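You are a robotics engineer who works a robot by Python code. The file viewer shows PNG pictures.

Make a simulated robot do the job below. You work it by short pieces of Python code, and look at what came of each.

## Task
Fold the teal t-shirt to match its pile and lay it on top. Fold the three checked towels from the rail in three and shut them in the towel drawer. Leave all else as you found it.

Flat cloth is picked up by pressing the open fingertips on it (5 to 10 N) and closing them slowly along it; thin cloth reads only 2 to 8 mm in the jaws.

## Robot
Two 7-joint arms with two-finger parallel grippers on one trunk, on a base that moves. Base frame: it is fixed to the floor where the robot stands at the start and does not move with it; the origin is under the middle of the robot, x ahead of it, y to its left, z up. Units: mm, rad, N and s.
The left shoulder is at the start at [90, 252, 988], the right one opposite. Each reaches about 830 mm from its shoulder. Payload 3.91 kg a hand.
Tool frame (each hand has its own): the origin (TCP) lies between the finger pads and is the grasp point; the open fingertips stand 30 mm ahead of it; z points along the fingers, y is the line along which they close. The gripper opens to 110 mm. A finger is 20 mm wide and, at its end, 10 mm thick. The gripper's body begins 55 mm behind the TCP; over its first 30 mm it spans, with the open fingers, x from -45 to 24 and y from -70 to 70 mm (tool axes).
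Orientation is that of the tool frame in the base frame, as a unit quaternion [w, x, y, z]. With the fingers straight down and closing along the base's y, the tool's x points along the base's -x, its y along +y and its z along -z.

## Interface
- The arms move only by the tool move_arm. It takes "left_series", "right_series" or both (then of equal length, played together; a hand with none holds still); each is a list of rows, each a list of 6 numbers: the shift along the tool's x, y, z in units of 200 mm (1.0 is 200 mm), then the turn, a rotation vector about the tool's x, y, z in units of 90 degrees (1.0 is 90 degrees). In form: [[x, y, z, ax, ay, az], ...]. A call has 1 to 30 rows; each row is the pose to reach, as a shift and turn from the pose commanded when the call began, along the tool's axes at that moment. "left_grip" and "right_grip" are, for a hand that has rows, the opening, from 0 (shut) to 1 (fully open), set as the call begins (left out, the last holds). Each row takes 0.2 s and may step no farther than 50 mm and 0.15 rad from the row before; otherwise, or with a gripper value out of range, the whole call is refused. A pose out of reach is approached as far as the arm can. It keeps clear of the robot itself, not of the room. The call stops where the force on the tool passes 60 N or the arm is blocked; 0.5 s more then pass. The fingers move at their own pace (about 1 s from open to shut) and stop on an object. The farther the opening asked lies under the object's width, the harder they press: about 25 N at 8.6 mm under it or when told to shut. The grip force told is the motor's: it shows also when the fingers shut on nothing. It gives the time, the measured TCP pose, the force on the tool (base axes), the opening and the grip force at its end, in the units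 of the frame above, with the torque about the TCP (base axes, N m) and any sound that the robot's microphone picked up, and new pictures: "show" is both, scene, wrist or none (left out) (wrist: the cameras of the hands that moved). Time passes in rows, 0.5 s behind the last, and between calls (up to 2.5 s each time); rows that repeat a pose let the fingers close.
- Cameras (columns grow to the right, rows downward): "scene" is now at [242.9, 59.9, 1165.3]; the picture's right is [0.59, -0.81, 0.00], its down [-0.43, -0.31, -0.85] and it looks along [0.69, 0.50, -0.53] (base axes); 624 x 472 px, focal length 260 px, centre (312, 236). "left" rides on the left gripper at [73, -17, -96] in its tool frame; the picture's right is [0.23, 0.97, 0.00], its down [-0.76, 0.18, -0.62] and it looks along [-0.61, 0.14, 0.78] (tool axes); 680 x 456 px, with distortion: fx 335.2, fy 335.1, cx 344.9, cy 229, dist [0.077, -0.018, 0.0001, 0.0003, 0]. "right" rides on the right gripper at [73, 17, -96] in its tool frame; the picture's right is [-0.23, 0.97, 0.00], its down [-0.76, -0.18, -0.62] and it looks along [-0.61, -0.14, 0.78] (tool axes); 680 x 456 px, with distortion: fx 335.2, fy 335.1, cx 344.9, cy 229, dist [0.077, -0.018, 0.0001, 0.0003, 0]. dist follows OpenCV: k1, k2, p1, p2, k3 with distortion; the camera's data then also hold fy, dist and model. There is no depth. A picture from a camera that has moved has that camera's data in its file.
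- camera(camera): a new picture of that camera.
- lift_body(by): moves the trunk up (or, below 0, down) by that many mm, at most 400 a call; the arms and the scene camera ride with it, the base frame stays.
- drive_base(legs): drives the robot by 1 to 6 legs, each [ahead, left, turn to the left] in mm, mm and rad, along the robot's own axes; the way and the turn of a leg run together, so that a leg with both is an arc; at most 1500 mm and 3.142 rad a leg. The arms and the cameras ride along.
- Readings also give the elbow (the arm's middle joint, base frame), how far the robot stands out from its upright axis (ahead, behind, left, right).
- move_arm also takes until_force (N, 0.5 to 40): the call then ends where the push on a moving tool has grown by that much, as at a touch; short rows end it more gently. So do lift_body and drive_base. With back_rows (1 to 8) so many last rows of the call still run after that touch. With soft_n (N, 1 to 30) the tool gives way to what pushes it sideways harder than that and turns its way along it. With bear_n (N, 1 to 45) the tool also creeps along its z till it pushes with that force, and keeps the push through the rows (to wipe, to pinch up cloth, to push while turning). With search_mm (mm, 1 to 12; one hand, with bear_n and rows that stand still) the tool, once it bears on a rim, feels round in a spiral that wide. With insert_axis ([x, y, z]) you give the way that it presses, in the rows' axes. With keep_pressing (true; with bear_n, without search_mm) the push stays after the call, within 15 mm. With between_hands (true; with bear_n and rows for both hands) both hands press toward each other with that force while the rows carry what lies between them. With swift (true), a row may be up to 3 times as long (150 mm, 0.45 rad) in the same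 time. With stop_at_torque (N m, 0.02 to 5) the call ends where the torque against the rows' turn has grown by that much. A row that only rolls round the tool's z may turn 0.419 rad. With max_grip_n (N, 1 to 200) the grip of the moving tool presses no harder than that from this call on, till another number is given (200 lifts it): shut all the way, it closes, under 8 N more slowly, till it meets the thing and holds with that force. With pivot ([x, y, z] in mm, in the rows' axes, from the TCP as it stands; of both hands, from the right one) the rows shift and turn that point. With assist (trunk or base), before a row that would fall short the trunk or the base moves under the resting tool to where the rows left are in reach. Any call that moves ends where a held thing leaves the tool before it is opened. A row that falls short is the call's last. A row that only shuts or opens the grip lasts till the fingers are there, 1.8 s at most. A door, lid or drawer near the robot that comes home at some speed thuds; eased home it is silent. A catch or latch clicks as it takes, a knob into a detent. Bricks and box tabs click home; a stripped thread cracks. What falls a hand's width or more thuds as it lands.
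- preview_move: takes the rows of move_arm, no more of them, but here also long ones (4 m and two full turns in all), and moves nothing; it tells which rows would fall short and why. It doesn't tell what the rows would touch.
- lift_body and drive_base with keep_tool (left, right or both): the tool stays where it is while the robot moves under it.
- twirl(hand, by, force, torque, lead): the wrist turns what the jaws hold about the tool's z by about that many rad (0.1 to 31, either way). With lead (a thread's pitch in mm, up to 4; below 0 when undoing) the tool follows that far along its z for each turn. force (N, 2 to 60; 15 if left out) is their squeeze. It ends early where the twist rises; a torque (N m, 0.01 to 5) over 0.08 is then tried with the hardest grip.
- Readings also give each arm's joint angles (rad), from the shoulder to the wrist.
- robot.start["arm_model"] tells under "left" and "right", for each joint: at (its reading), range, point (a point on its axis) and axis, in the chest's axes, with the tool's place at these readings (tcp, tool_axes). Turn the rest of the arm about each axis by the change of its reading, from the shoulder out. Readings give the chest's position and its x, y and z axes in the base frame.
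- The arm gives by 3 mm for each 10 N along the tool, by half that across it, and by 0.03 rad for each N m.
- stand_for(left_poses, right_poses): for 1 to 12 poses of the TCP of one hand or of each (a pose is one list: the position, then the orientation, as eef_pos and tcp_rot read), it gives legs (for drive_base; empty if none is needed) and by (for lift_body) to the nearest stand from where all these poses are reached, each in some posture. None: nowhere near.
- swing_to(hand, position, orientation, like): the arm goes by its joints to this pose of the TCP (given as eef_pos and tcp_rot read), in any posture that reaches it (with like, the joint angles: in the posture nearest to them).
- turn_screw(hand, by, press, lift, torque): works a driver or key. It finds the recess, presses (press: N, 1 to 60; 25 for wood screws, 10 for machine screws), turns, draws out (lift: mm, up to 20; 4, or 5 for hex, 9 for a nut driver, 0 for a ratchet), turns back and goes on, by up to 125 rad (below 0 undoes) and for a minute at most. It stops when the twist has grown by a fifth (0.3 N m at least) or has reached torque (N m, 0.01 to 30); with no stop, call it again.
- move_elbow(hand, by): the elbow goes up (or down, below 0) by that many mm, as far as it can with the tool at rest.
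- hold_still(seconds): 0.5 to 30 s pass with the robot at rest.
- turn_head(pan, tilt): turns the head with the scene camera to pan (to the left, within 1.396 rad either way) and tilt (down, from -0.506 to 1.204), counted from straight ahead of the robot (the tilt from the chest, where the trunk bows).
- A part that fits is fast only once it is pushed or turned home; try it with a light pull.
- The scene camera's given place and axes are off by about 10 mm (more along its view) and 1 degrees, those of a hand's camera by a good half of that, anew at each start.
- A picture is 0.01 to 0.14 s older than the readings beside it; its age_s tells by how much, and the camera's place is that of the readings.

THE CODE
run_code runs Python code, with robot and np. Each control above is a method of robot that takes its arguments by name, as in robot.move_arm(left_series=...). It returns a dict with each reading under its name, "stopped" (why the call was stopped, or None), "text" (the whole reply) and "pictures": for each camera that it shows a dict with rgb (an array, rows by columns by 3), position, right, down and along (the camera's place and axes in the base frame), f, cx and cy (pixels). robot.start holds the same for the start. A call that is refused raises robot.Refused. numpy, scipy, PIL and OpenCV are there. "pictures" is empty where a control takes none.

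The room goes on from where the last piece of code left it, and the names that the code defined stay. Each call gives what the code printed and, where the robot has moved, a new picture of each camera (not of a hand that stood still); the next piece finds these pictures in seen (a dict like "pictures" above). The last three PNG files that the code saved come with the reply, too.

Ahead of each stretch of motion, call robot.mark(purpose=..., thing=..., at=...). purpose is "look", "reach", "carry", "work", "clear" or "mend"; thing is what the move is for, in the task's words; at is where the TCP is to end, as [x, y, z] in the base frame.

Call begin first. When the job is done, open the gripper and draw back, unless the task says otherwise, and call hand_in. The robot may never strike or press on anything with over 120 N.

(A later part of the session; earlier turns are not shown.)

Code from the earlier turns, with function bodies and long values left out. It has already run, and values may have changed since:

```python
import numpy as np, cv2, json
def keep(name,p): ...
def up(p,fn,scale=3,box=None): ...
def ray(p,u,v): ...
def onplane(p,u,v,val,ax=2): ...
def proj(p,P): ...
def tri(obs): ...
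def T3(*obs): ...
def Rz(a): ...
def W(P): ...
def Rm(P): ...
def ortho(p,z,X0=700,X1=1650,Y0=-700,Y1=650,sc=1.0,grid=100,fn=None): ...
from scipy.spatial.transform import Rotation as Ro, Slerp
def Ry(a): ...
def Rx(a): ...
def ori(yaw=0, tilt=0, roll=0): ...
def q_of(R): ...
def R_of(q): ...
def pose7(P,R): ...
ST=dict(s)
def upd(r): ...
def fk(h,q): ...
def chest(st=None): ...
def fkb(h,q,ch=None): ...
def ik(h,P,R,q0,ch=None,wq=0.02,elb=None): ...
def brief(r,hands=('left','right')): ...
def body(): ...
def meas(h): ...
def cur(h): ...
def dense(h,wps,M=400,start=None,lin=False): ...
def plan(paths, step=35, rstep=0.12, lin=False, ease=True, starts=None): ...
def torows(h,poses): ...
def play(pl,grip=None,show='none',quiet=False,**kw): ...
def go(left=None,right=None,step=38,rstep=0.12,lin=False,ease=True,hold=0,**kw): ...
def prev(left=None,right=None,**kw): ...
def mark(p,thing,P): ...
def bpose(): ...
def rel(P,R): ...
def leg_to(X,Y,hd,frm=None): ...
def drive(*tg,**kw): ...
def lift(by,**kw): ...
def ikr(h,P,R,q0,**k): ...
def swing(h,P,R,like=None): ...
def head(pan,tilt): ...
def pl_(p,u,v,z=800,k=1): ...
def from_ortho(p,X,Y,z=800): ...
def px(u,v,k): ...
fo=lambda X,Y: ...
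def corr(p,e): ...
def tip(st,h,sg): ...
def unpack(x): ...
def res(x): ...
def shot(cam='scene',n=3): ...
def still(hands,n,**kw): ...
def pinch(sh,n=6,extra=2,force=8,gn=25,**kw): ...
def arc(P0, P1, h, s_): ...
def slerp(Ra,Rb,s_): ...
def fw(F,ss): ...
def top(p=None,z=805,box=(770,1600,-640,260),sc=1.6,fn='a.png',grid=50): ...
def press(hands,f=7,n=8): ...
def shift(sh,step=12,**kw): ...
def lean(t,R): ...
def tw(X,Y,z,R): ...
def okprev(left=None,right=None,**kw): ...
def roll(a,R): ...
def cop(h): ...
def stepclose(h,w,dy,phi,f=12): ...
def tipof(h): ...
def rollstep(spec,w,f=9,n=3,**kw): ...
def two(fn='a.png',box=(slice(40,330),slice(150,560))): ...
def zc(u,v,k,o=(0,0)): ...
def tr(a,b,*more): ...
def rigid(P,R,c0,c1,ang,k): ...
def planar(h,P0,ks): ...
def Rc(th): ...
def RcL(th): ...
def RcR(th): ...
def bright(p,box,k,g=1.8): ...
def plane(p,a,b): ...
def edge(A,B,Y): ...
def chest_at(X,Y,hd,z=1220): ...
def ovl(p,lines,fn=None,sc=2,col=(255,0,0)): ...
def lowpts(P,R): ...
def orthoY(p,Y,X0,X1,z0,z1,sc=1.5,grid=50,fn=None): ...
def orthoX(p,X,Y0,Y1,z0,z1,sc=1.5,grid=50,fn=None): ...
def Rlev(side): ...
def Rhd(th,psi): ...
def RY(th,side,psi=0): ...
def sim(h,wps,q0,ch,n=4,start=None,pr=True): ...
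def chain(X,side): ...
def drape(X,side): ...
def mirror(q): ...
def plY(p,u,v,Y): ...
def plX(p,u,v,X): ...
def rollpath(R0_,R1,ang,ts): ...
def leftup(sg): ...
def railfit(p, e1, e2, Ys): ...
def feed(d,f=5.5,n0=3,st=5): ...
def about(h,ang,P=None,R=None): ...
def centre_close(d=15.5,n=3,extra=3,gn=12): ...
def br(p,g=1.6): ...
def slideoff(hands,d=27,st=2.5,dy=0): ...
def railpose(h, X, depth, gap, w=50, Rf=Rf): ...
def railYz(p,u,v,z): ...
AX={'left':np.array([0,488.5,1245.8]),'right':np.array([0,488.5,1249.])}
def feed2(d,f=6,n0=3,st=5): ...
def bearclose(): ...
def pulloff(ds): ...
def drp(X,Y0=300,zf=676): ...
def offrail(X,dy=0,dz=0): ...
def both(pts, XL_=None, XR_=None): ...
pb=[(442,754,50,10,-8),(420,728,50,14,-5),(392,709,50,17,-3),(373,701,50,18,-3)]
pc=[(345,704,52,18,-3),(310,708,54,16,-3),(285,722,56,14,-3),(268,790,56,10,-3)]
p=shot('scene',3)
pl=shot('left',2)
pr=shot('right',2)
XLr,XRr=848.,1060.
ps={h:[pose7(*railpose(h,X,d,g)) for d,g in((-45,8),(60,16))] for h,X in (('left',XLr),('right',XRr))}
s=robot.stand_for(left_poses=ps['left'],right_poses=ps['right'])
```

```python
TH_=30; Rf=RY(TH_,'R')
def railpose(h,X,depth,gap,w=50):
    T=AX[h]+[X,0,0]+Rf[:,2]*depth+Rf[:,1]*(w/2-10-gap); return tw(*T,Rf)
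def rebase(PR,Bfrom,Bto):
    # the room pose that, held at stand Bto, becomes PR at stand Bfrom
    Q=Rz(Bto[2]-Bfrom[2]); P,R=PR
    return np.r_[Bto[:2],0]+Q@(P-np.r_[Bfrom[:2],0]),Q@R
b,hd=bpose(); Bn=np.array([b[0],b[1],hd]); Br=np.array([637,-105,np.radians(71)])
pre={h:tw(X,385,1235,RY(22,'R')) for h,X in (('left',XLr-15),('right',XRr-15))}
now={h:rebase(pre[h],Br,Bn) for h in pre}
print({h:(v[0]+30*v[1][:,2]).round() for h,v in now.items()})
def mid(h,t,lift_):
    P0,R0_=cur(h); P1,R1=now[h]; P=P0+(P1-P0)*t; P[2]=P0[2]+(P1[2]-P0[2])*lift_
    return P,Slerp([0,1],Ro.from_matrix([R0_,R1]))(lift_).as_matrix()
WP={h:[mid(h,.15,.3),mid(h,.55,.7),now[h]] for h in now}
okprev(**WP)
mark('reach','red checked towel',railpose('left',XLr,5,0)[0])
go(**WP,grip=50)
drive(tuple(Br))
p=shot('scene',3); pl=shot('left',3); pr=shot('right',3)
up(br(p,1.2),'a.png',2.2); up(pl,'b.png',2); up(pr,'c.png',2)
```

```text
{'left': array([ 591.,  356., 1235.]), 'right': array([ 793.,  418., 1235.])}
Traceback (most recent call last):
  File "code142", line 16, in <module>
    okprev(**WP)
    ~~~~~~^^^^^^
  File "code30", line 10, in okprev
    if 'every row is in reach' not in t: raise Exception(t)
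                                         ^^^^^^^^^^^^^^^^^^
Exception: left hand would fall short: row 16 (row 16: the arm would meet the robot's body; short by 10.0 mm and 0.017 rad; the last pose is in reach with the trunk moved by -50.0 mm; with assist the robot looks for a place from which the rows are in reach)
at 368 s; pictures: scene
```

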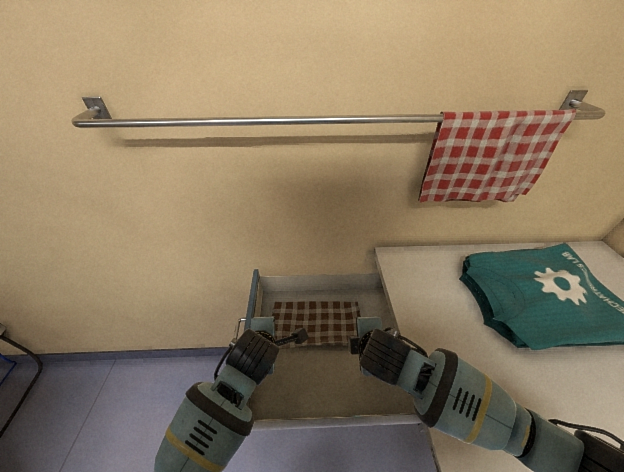

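```python
def test_stand(B,th,preY=400):
    global Rf
    Rf=RY(th,'R'); Bx=np.array([B[0],B[1],np.radians(B[2])]); rows={}
    for h,X in (('left',XLr),('right',XRr)):
        seq=[tw(X-25,preY,1235,RY(th-8,'R')),railpose(h,X,-35,8),railpose(h,X,60,0),railpose(h,X,60,16),railpose(h,X,-20,16),tw(X-40,390,1270,RY(20,'R'))]
        seq=[rebase(s,Bx,Bn) for s in seq]
        P0,R0_=cur(h); P1,R1=seq[0]
        m=(np.r_[P0[:2]*.7+P1[:2]*.3,(P0[2]+P1[2])/2],Slerp([0,1],Ro.from_matrix([R0_,R1]))(.5).as_matrix())
        rows[h+'_series']=torows(h,[m]+seq)
    print(B,th,robot.preview_move(**rows)['text'][:420])
for B in ((637,-105,71),(640,-90,64),(635,-70,60),(650,-120,62),(626,-23,58),(660,-100,66)):
    test_stand(B,30)
```

```text
(637, -105, 71) 30 left hand would fall short: row 7 (row 7: the arm would meet the robot's body; short by 4.0 mm and 0.0 rad; the last pose is in reach with the trunk moved by -50.0 mm; with assist the robot looks for a place from which the rows are in reach)
(640, -90, 64) 30 left hand would fall short: row 7 (row 7: the arm would meet the robot's body; short by 38.0 mm and 0.07 rad; the last pose is in reach with the trunk moved by -50.0 mm; with assist the robot looks for a place from which the rows are in reach)
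(635, -70, 60) 30 left hand would fall short: row 2, 3, 7 (row 2: the arm would meet the robot's body; short by 67.0 mm and 0.105 rad; the last pose is in reach with the trunk moved by -50.0 mm; with assist the robot looks for a place from which the rows are in reach)
(650, -120, 62) 30 every row is in reach
(626, -23, 58) 30 left hand would fall short: row 2, 3, 4, 6, 7 (row 2: the arm would meet the robot's body; short by 130.0 mm and 0.227 rad; another posture of the arm reaches the last pose; with assist the robot looks for a place from which the rows are in reach)
(660, -100, 66) 30 left hand would fall short: row 7 (row 7: the arm would meet the robot's body; short by 16.0 mm and 0.035 rad; the last pose is in reach with the trunk moved by -50.0 mm; with assist the robot looks for a place from which the rows are in reach)
at 368 s; pictures: scene
```

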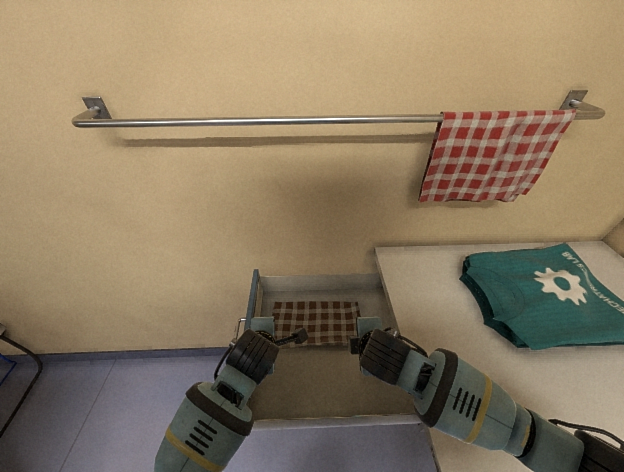

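```python
test_stand((648,-125,65),30,405)
Br=np.array([648,-125,np.radians(65)])
pre={h:tw(X,400,1225,RY(22,'R')) for h,X in (('left',XLr-25),('right',XRr-25))}
now={h:rebase(pre[h],Br,Bn) for h in pre}
print({h:(v[0]+30*v[1][:,2]).round() for h,v in now.items()})
WP={h:[mid(h,.2,.3),mid(h,.65,.7),now[h]] for h in now}
prev(**WP)
# sweep of the right fingertip during the drive
for t in np.linspace(0,1,6):
    Bt=Bn+(Br-Bn)*t; P,R=rebase(now['right'],Bn,Bt); print((P+30*R[:,2]).round(),end=' ')
```

```text
(648, -125, 65) 30 every row is in reach
{'left': array([ 503.,  382., 1225.]), 'right': array([ 698.,  465., 1225.])}
15 rows: every row is in reach
[ 698.  465. 1225.] [ 768.  460. 1225.] [ 838.  450. 1225.] [ 906.  437. 1225.] [ 971.  420. 1225.] [1035.  400. 1225.]
at 368 s; pictures: scene
```

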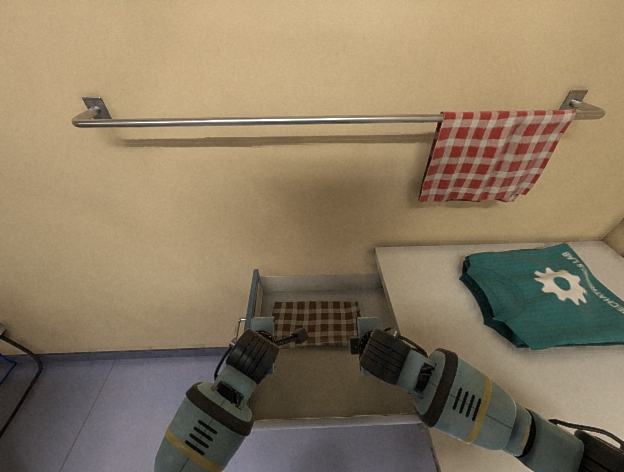

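```python
pre={'left':tw(XLr-25,400,1215,RY(22,'R')),'right':tw(XRr-20,345,1215,RY(22,'R'))}
now={h:rebase(pre[h],Br,Bn) for h in pre}
print({h:(v[0]+30*v[1][:,2]).round() for h,v in now.items()})
WP={h:[mid(h,.2,.3),mid(h,.65,.7),now[h]] for h in now}
okprev(**WP)
Rf=RY(30,'R')
mark('reach','red checked towel',railpose('left',XLr,5,0)[0])
go(**WP,grip=50)
drive(tuple(Br))
WP={h:[railpose(h,X,-38,10)] for h,X in (('left',XLr),('right',XRr))}
okprev(**WP); go(**WP,step=25)
p=shot('scene',3); pl=shot('left',3); pr=shot('right',3)
orthoY(p,480,750,1200,1000,1300,sc=2.4,fn='a.png'); up(pl,'b.png',2); up(pr,'c.png',2)
```

```text
{'left': array([ 503.,  382., 1215.]), 'right': array([ 724.,  416., 1215.])}
t 371.3 stopped: None
  left room [ 513.1  356.  1226.8] F [-0.1  0.1  0. ] w 50.0 g 0.1 q [ 1.03 -0.28 -0.65  1.78 -0.75 -1.88  2.21] elb [ 410.  102. 1060.]
  right room [ 733.9  390.9 1226.2] F [0.1 0.2 1. ] w 50.3 g 0.0 q [ 1.18  0.69 -0.67  2.    0.73 -1.16 -1.05] elb [1002.   69. 1125.]
  ! left joints allow a turn about the tool's z of: [5.411, 0.0]
  ! right joints allow a turn about the tool's z of: [3.491, -3.491]
  ! stops so far: 1
t 374.1 stopped: None
  left room [ 824.2  372.5 1225.7] F [-0.2 -0.5 -0.1] w 50.0 g 0.0 q [ 1.09 -0.21 -0.71  1.78 -0.66 -1.94  2.28] elb [ 617.  200. 1068.]
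  right room [1040.5  318.2 1226. ] F [0.8 0.2 1.1] w 50.3 g 0.1 q [ 1.19  0.69 -0.67  2.    0.73 -1.16 -1.05] elb [1160.  -83. 1124.]
  ! stops so far: 1
base room [ 645. -126.    0.] 1.13 chest [ 645. -129. 1252.] pitch 10.3 out [610.0, 280.0, 320.0, 530.0] [-501.0, 13.0] [0.002, 0.752]
t 375.8 stopped: None
  left room [ 847.   426.5 1275.7] F [-0.4 -0.1  0.3] w 50.0 g 0.1 q [ 1.3  -0.3  -0.5   1.48 -0.55 -1.9   2.23] elb [ 651.  213. 1136.]
  right room [1059.2  427.1 1278.3] F [-0.   0.3  1.1] w 50.3 g 0.0 q [ 1.52  0.41 -0.76  1.41  0.86 -1.21 -1.29] elb [1116.   15. 1198.]
  ! left joints allow a turn about the tool's z of: [6.283, -0.175]
  ! right joints allow a turn about the tool's z of: [4.363, -1.92]
  ! stops so far: 1
at 376 s; pictures: scene, right, left, a.png, b.png, c.png
```

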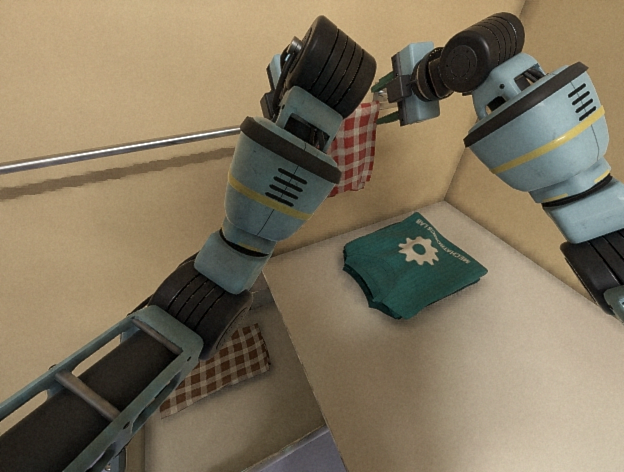

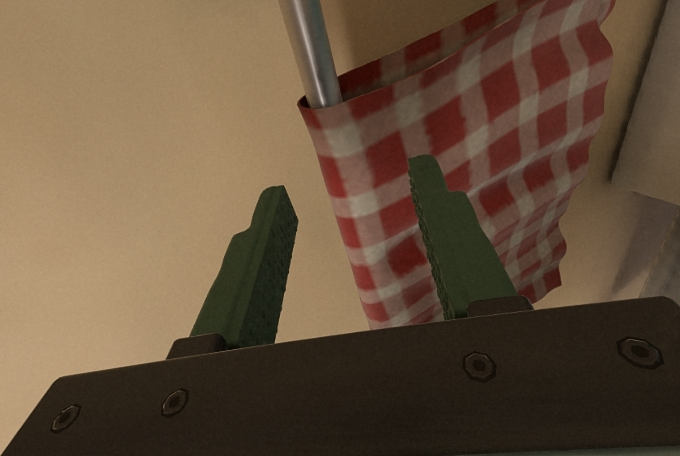

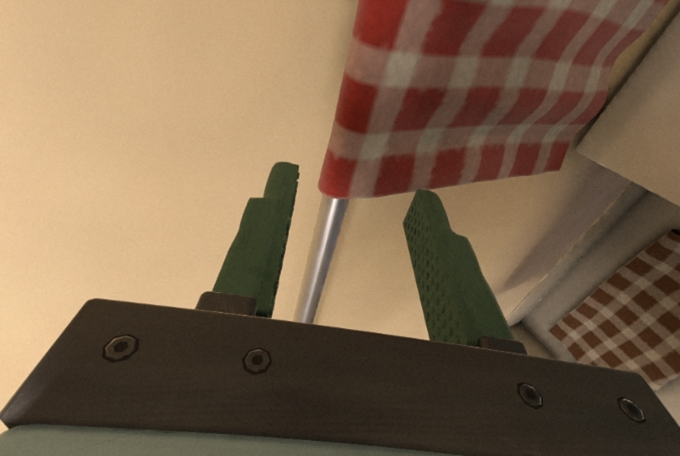

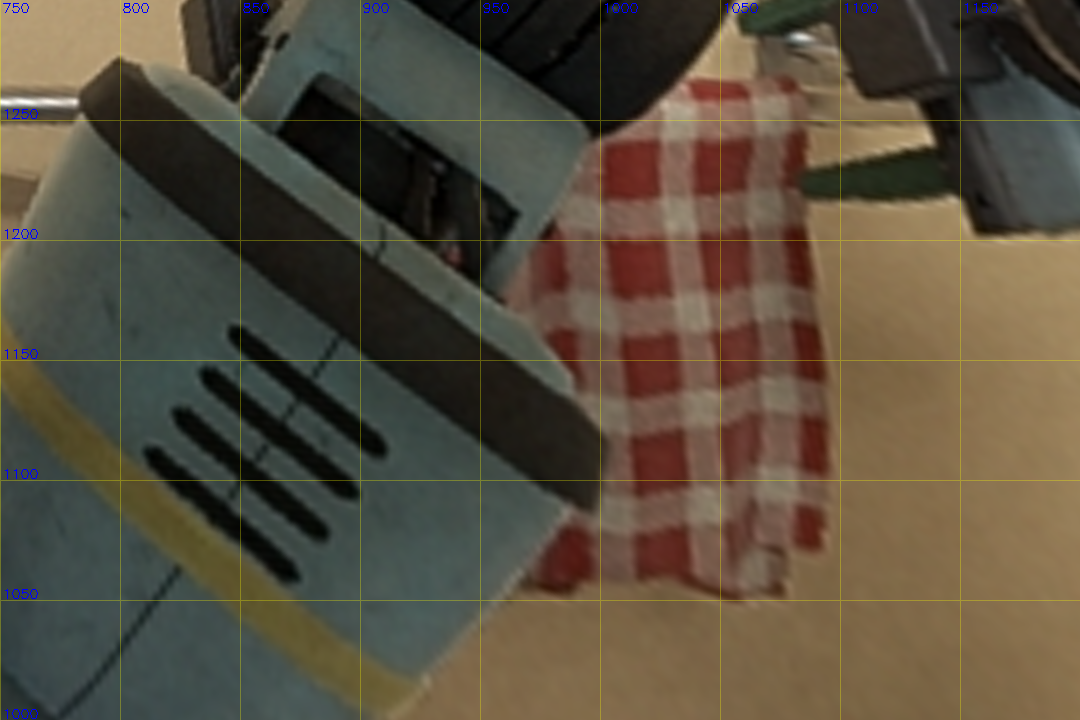

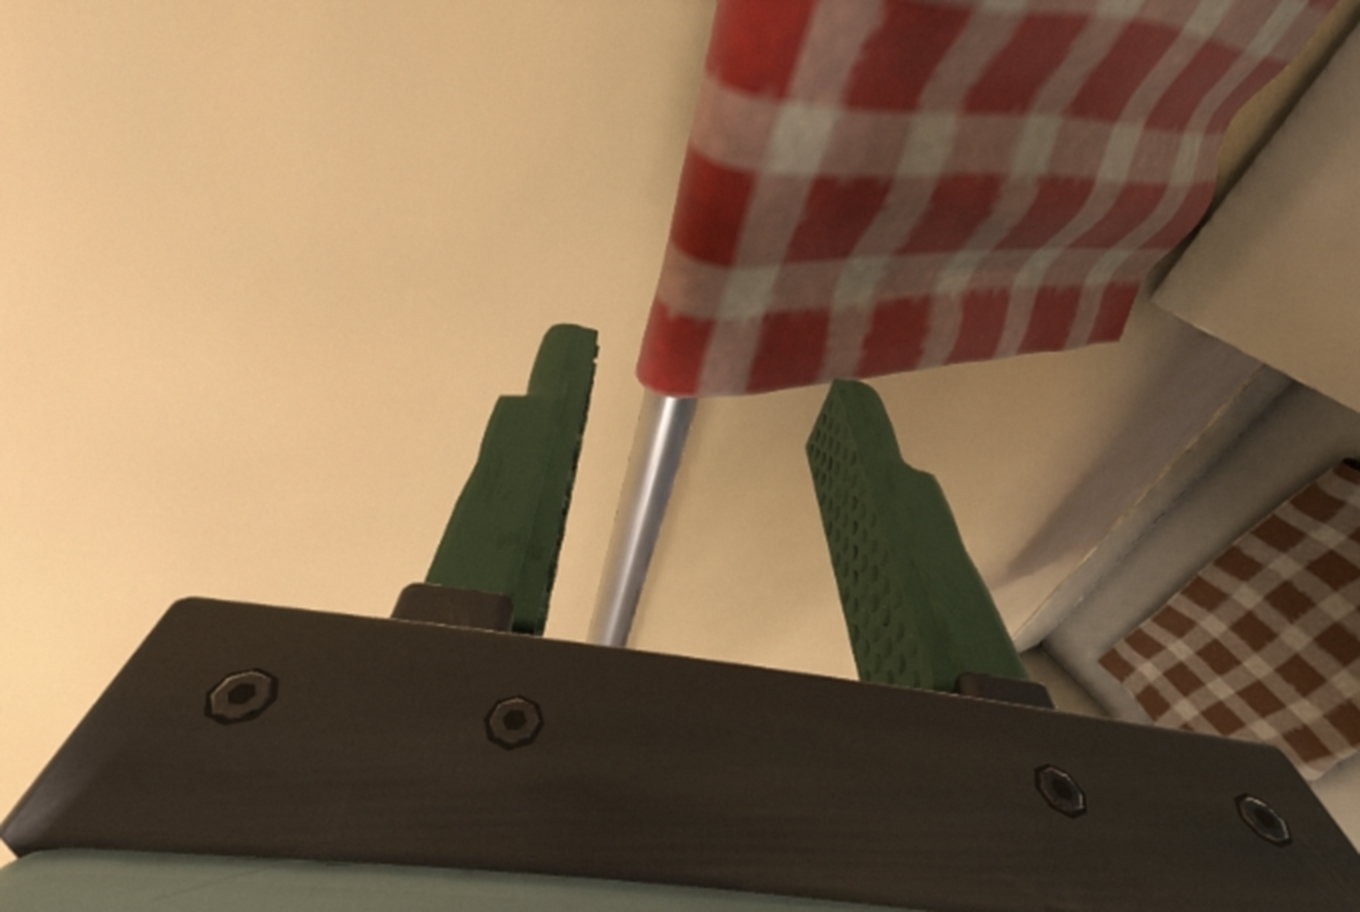

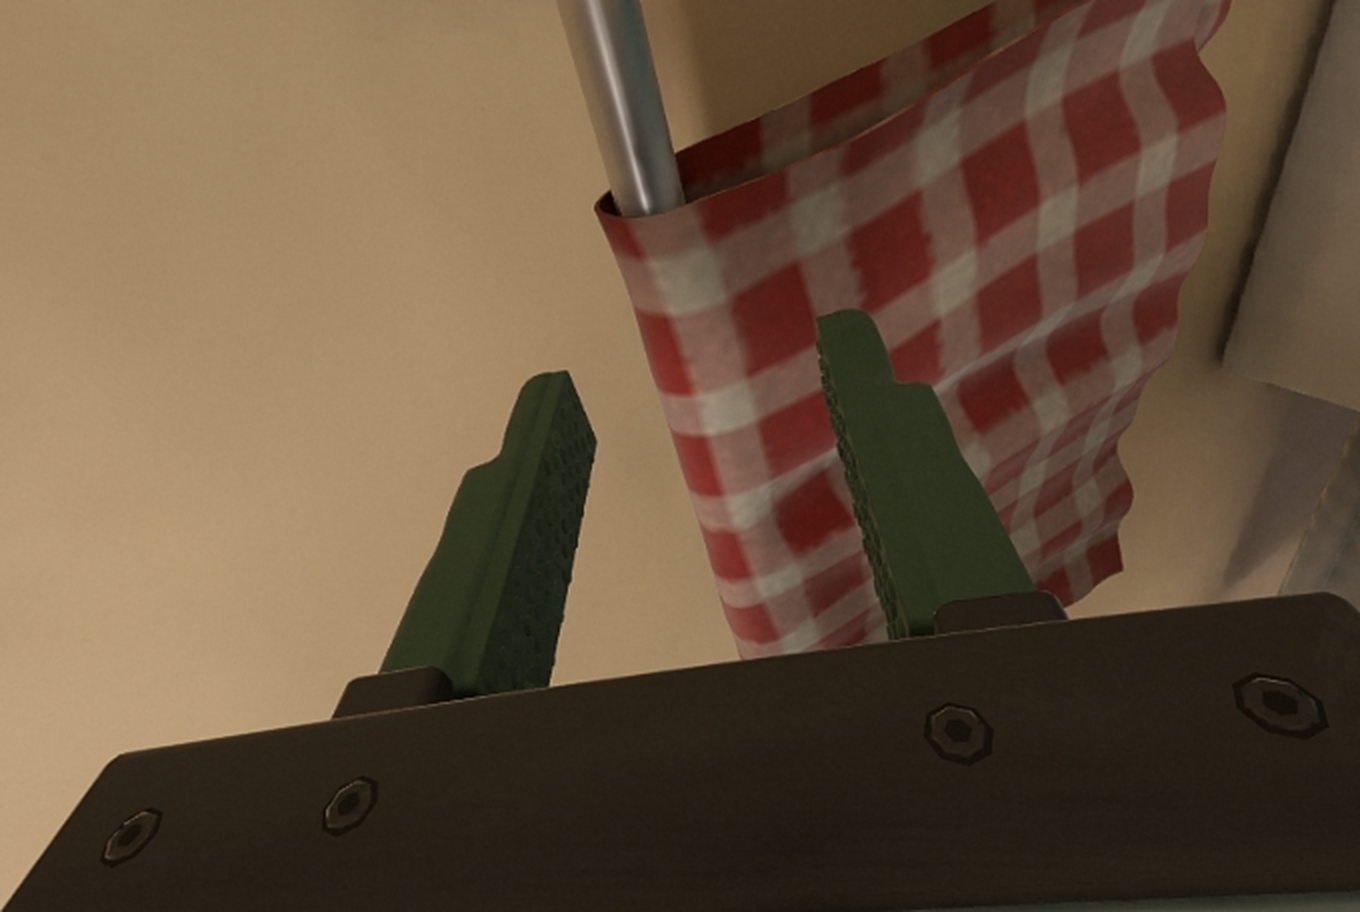

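```python
for Y in (478,482): print(Y,plY(pl,349,197,Y).round(),plY(pr,341,102,Y).round())
for Y in (480,485,490,495): print(Y,'rail z',plY(pl,329,230,Y).round(1),plY(pr,312,50,Y).round(1))
pl0,pr0=pl,pr
WP={h:[railpose(h,X,-8,10)] for h,X in (('left',846),('right',1058))}
go(**WP,step=12,quiet=True)
pl=shot('left',3); pr=shot('right',3)
up(pl,'b.png',4,(260,100,440,300)); up(pr,'c.png',4,(240,40,420,240))
up(pl0,'a.png',4,(260,100,440,300))
```

```text
478 [ 819.  478. 1236.] [1080.  478. 1249.]
482 [ 816.  482. 1233.] [1078.  482. 1247.]
480 rail z [ 794.1  480.  1241.9] [1101.8  480.  1255.5]
485 rail z [ 789.2  485.  1238.2] [1100.9  485.  1253.5]
490 rail z [ 784.3  490.  1234.4] [1100.   490.  1251.4]
495 rail z [ 779.4  495.  1230.6] [1099.1  495.  1249.4]
at 377 s; pictures: scene, right, left, b.png, c.png, a.png
```

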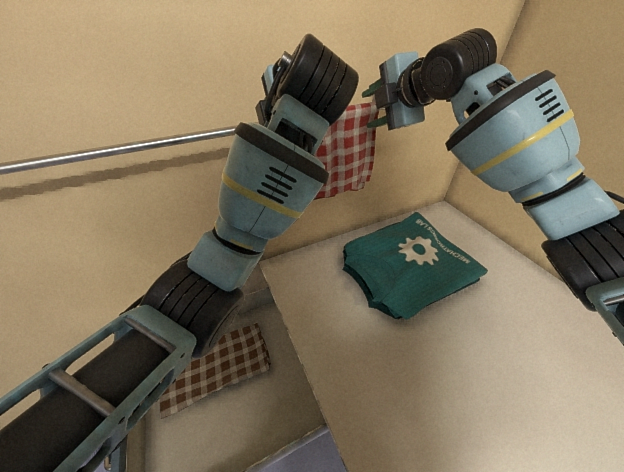

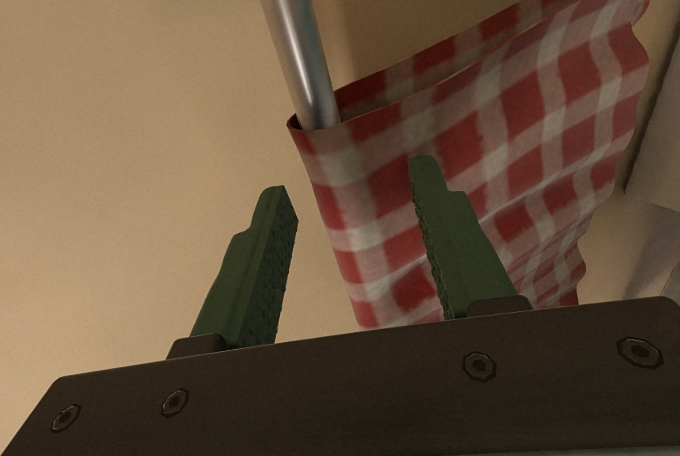

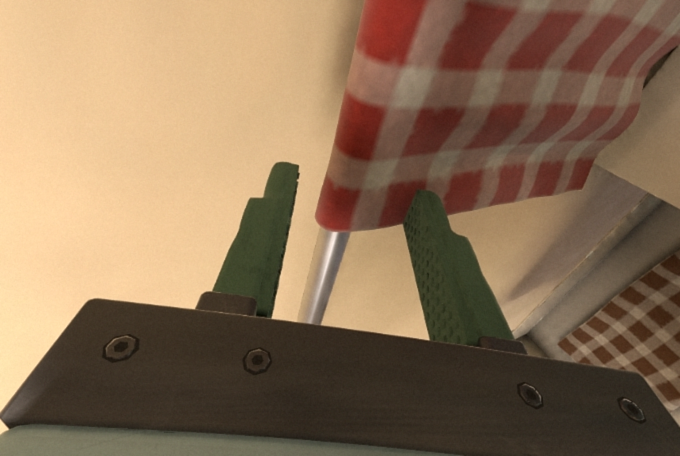

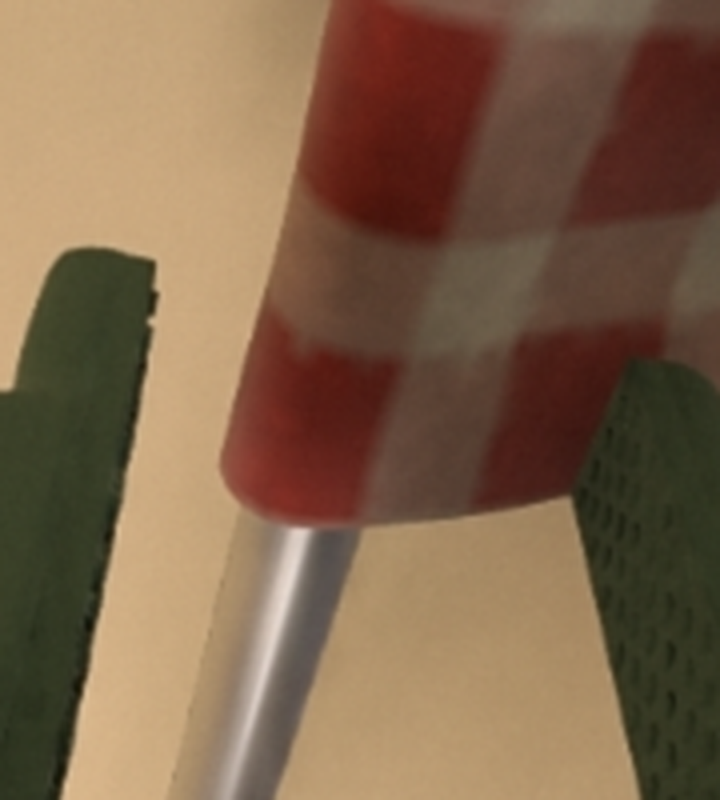

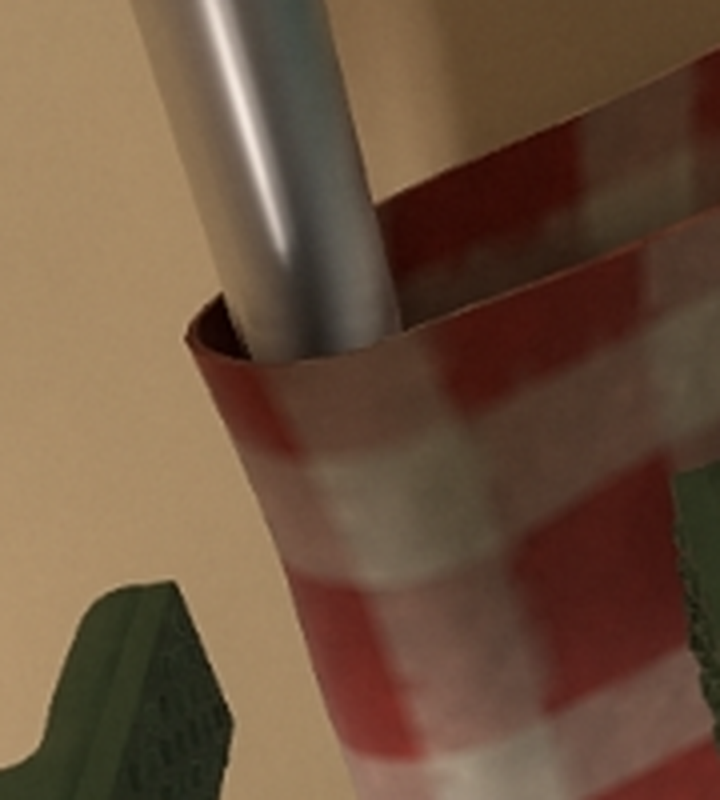

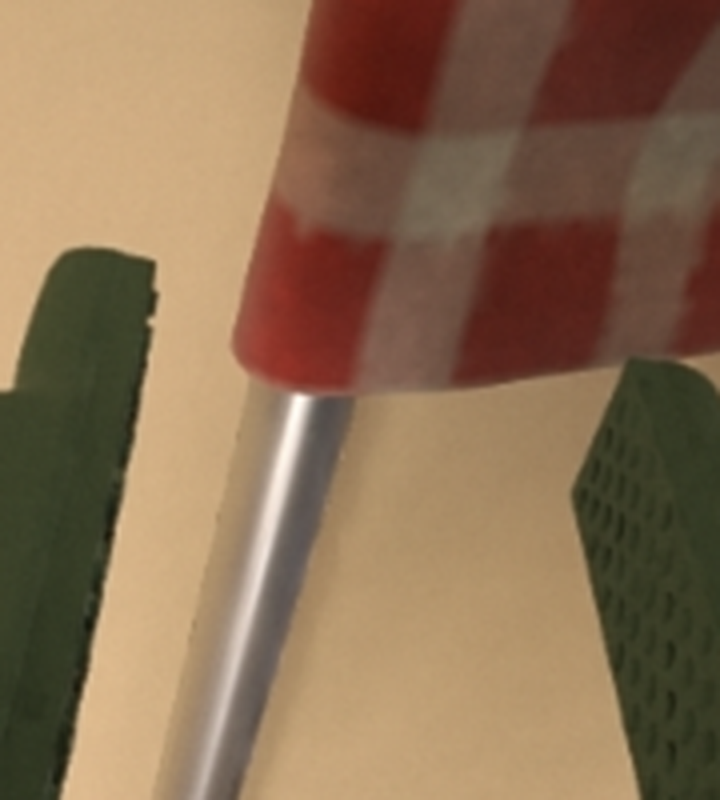

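```python
def z4(u,v,o): return o[0]+u/4-.375,o[1]+v/4-.375
oL=(260,100); oR=(240,40)
for a,b_ in (((232,345),(220,467)),((355,390),(358,525)),((448,247),(447,360)),((302,235),(300,353))):
    print('L',tr((pl0,*z4(*a,oL)),(pl,*z4(*b_,oL))))
print('R',tr((pr0,297,103.5),(pr,*z4(185,338,oR))),tr((pr0,341.5,102),(pr,*z4(402,331,oR))),tr((pr0,349,99.5),(pr,*z4(422,325,oR))))
for Y in (480,485,490): print(Y,plY(pl,*z4(283,600,oL),Y).round(1),plY(pr,*z4(262,120,oR),Y).round(1))
print(tipof('left'),tipof('right'))
```

```text
L (array([ 821.9,  486.8, 1251.9]), [0.1, 0.1])
L (array([ 824.8,  470.3, 1242.8]), [0.2, 0.2])
L (array([ 842.1,  475.7, 1231.4]), [1.3, 1.3])
L (array([ 843.1,  478.7, 1250.6]), [0.0, 0.0])
R (array([1081.5,  493.8, 1264. ]), [0.1, 0.1]) (array([1076.1,  487.3, 1244.6]), [0.2, 0.2]) (array([1080.8,  473.9, 1247.8]), [0.5, 0.5])
480 [ 804.3  480.  1242.7] [1099.9  480.  1255.3]
485 [ 798.8  485.  1238.8] [1098.8  485.  1253.5]
490 [ 793.2  490.  1234.8] [1097.7  490.  1251.6]
[ 845.25189502  478.80865537 1245.40666445] [1057.35068765  479.00890009 1248.09030513]
at 377 s; pictures: none, as the robot has not moved
```

```python
AX={'left':np.array([0,480.5,1246.5]),'right':np.array([0,488.,1250.])}
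XL,XR=846.,1057.
LW=[railpose('left',XL,4,6),railpose('left',XL,5,0.5)]
RW=[railpose('right',XR,4,6),railpose('right',XR,5,0.5)]
okprev(left=LW+[railpose('left',XL,61,0)],right=RW+[railpose('right',XR,54,0)])
go(left=LW,right=RW,step=7)
mark('work','red checked towel',railpose('left',XL,60,0)[0])
feed2({'left':54,'right':48},n0=4)
p=shot('scene',2); pl=shot('left',2); pr=shot('right',2)
up(br(pl),'b.png',2); up(br(pr),'c.png',2)
```

```text
t 378.0 stopped: None
  left room [ 845.5  451.4 1247. ] F [-0.2  0.1  1.3] w 50.2 g 0.0 q [ 1.26 -0.26 -0.51  1.44 -0.52 -1.81  2.27] elb [ 638.  218. 1122.]
  right room [1056.7  458.7 1249.6] F [0.4 0.2 0.7] w 50.3 g 0.0 q [ 1.5   0.35 -0.78  1.28  0.83 -1.12 -1.33] elb [1098.   30. 1192.]
  ! left joints allow a turn about the tool's z of: [6.283, -0.349]
  ! right joints allow a turn about the tool's z of: [4.363, -1.92]
  ! stops so far: 1
t 381.5 stopped: None
  left room [ 844.5  497.7 1220.2] F [-0.2  2.   6.1] w 51.4 g 3.6 q [ 1.26 -0.23 -0.46  1.32 -0.5  -1.66  2.3 ] elb [ 629.  225. 1121.]
  right room [1055.9  498.4 1223.7] F [0.6 2.2 6.1] w 51.4 g 3.4 q [ 1.52  0.24 -0.8   1.06  0.82 -1.   -1.42] elb [1072.   51. 1196.]
  ! left joints allow a turn about the tool's z of: [6.283, -0.524]
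  ! right joints allow a turn about the tool's z of: [4.538, -1.745]
  ! stops so far: 1
at 383 s; pictures: scene, right, left, b.png, c.png
```

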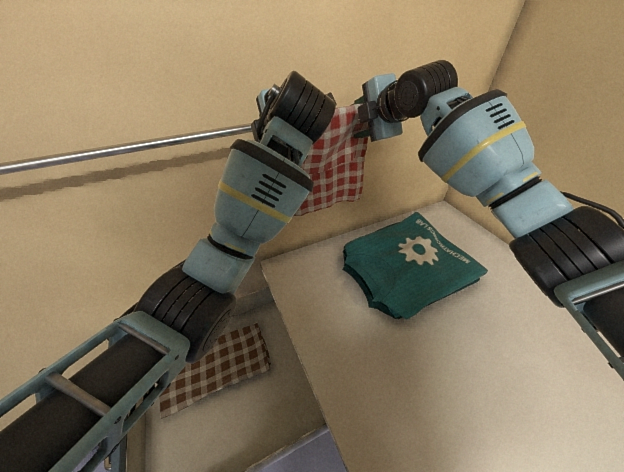

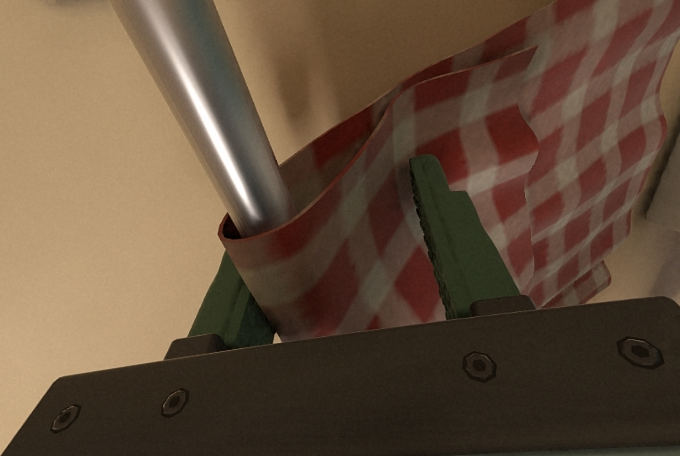

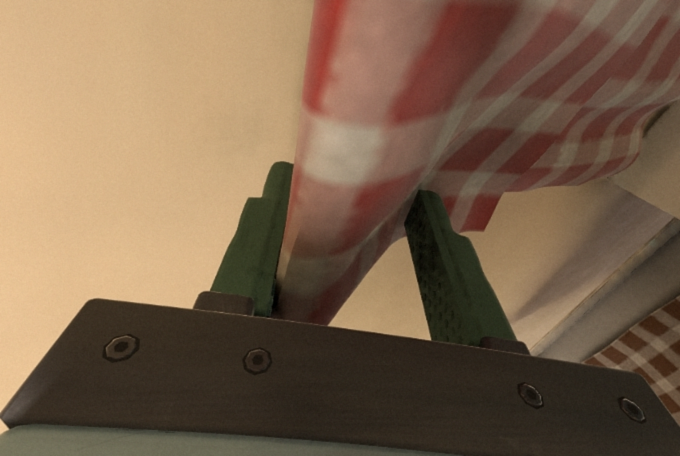

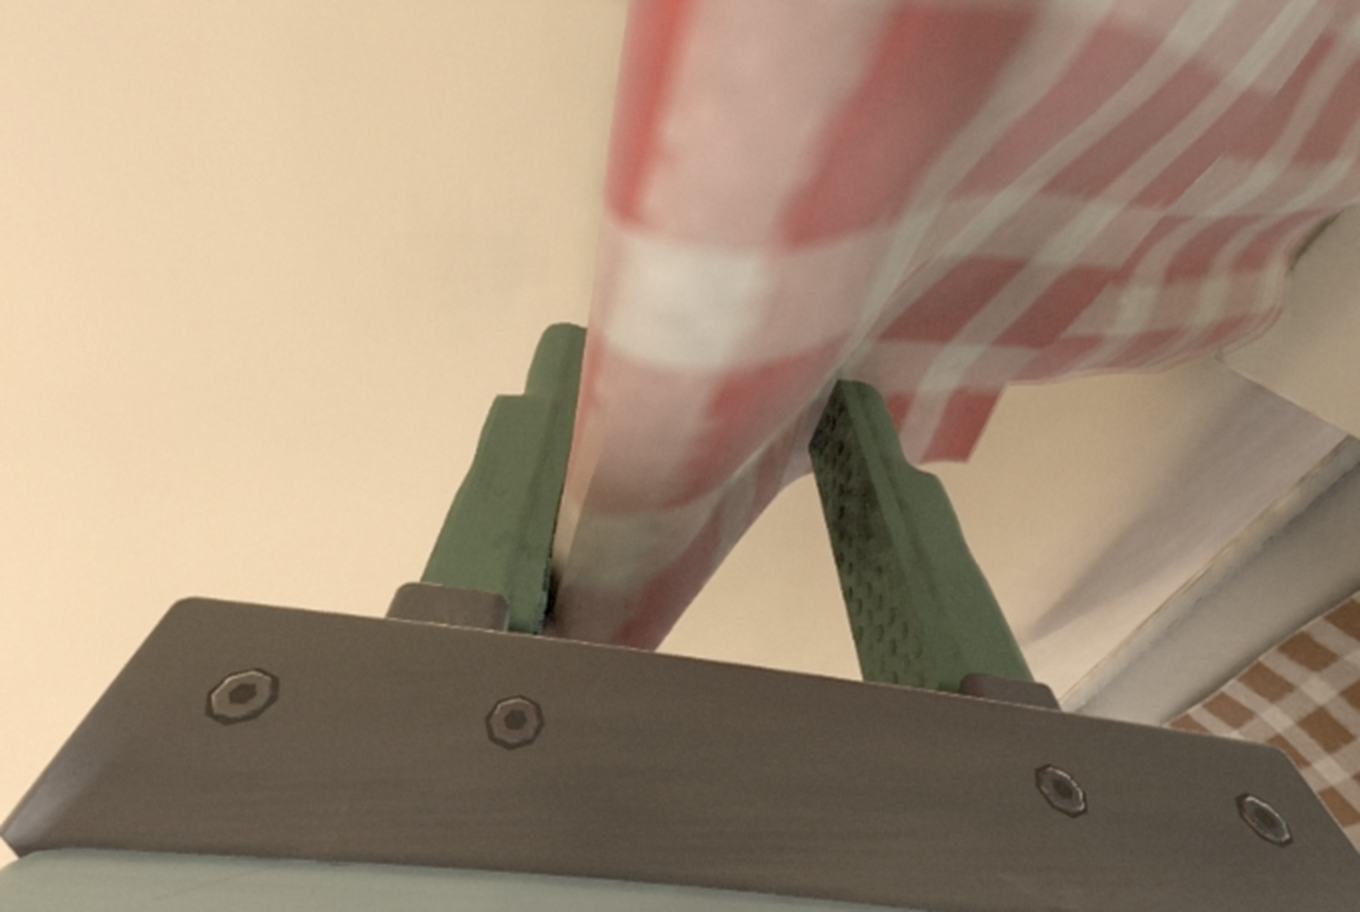

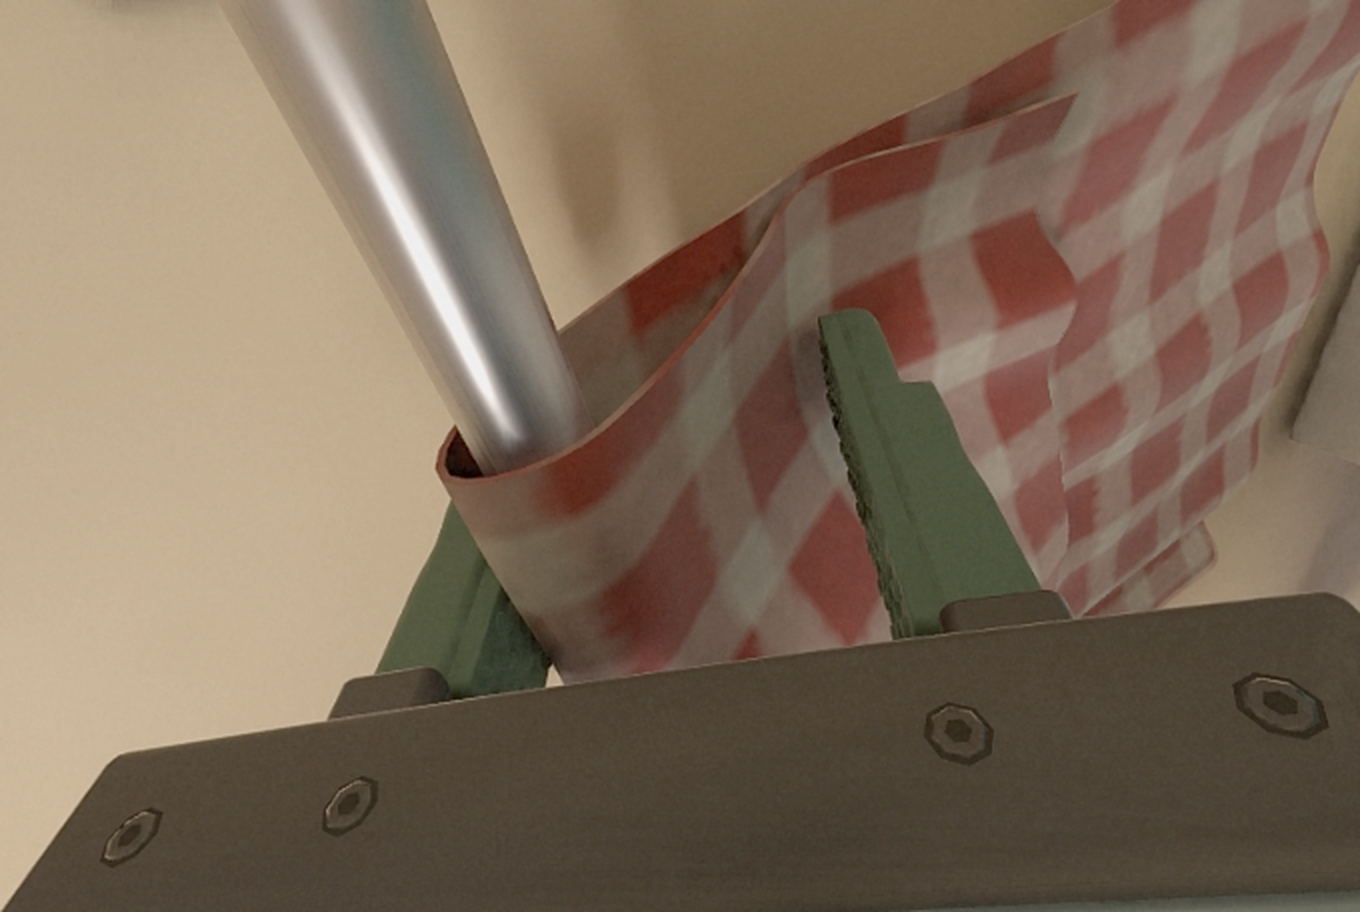

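```python
mark('reach','red checked towel',meas('left')[0]+[0,8,14])
r=bearclose()
if max(ST['left_width'],ST['right_width'])<21:
    mark('carry','red checked towel',(455,260,950))
    okprev(**{h:[(cur(h)[0]-76*cur(h)[1][:,2],cur(h)[1])] for h in ('left','right')})
    pulloff(list(np.arange(3,42,6.))+list(np.arange(43,77,3.)))
p=shot('scene',1); pl=shot('left',1); pr=shot('right',1)
up(br(pl),'b.png',2); up(br(pr),'c.png',2)
print(tipof('left'),tipof('right'))
```

```text
t 387.9 stopped: None
  left room [ 844.7  505.8 1233.8] F [-0.2  1.8  3.6] w 18.8 g 9.6 q [ 1.3  -0.24 -0.44  1.27 -0.49 -1.66  2.29] elb [ 633.  229. 1135.]
  right room [1055.6  506.2 1238. ] F [-1.   1.9  5.3] w 18.2 g 9.6 q [ 1.57  0.21 -0.8   0.98  0.84 -1.   -1.45] elb [1064.   60. 1210.]
  ! left joints allow a turn about the tool's z of: [6.283, -0.524]
  ! right joints allow a turn about the tool's z of: [4.887, -1.745]
  ! stops so far: 1
t 392.1 stopped: None
  left room [ 845.7  439.5 1270.8] F [ 0.2 -0.1 -0.4] w 3.0 g 19.5 q [ 1.29 -0.3  -0.48  1.45 -0.55 -1.85  2.22] elb [ 649.  214. 1135.]
  right room [1057.1  440.3 1274.4] F [0.2 0.1 1. ] w 2.9 g 4.6 q [ 1.52  0.38 -0.76  1.35  0.84 -1.18 -1.31] elb [1107.   23. 1199.]
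  ! left joints allow a turn about the tool's z of: [6.283, -0.175]
  ! right joints allow a turn about the tool's z of: [4.363, -1.92]
  ! stops so far: 1
[ 845.78795213  465.46355503 1255.83590907] [1057.15733435  466.31213697 1259.44053977]
at 393 s; pictures: scene, right, left, b.png, c.png
```

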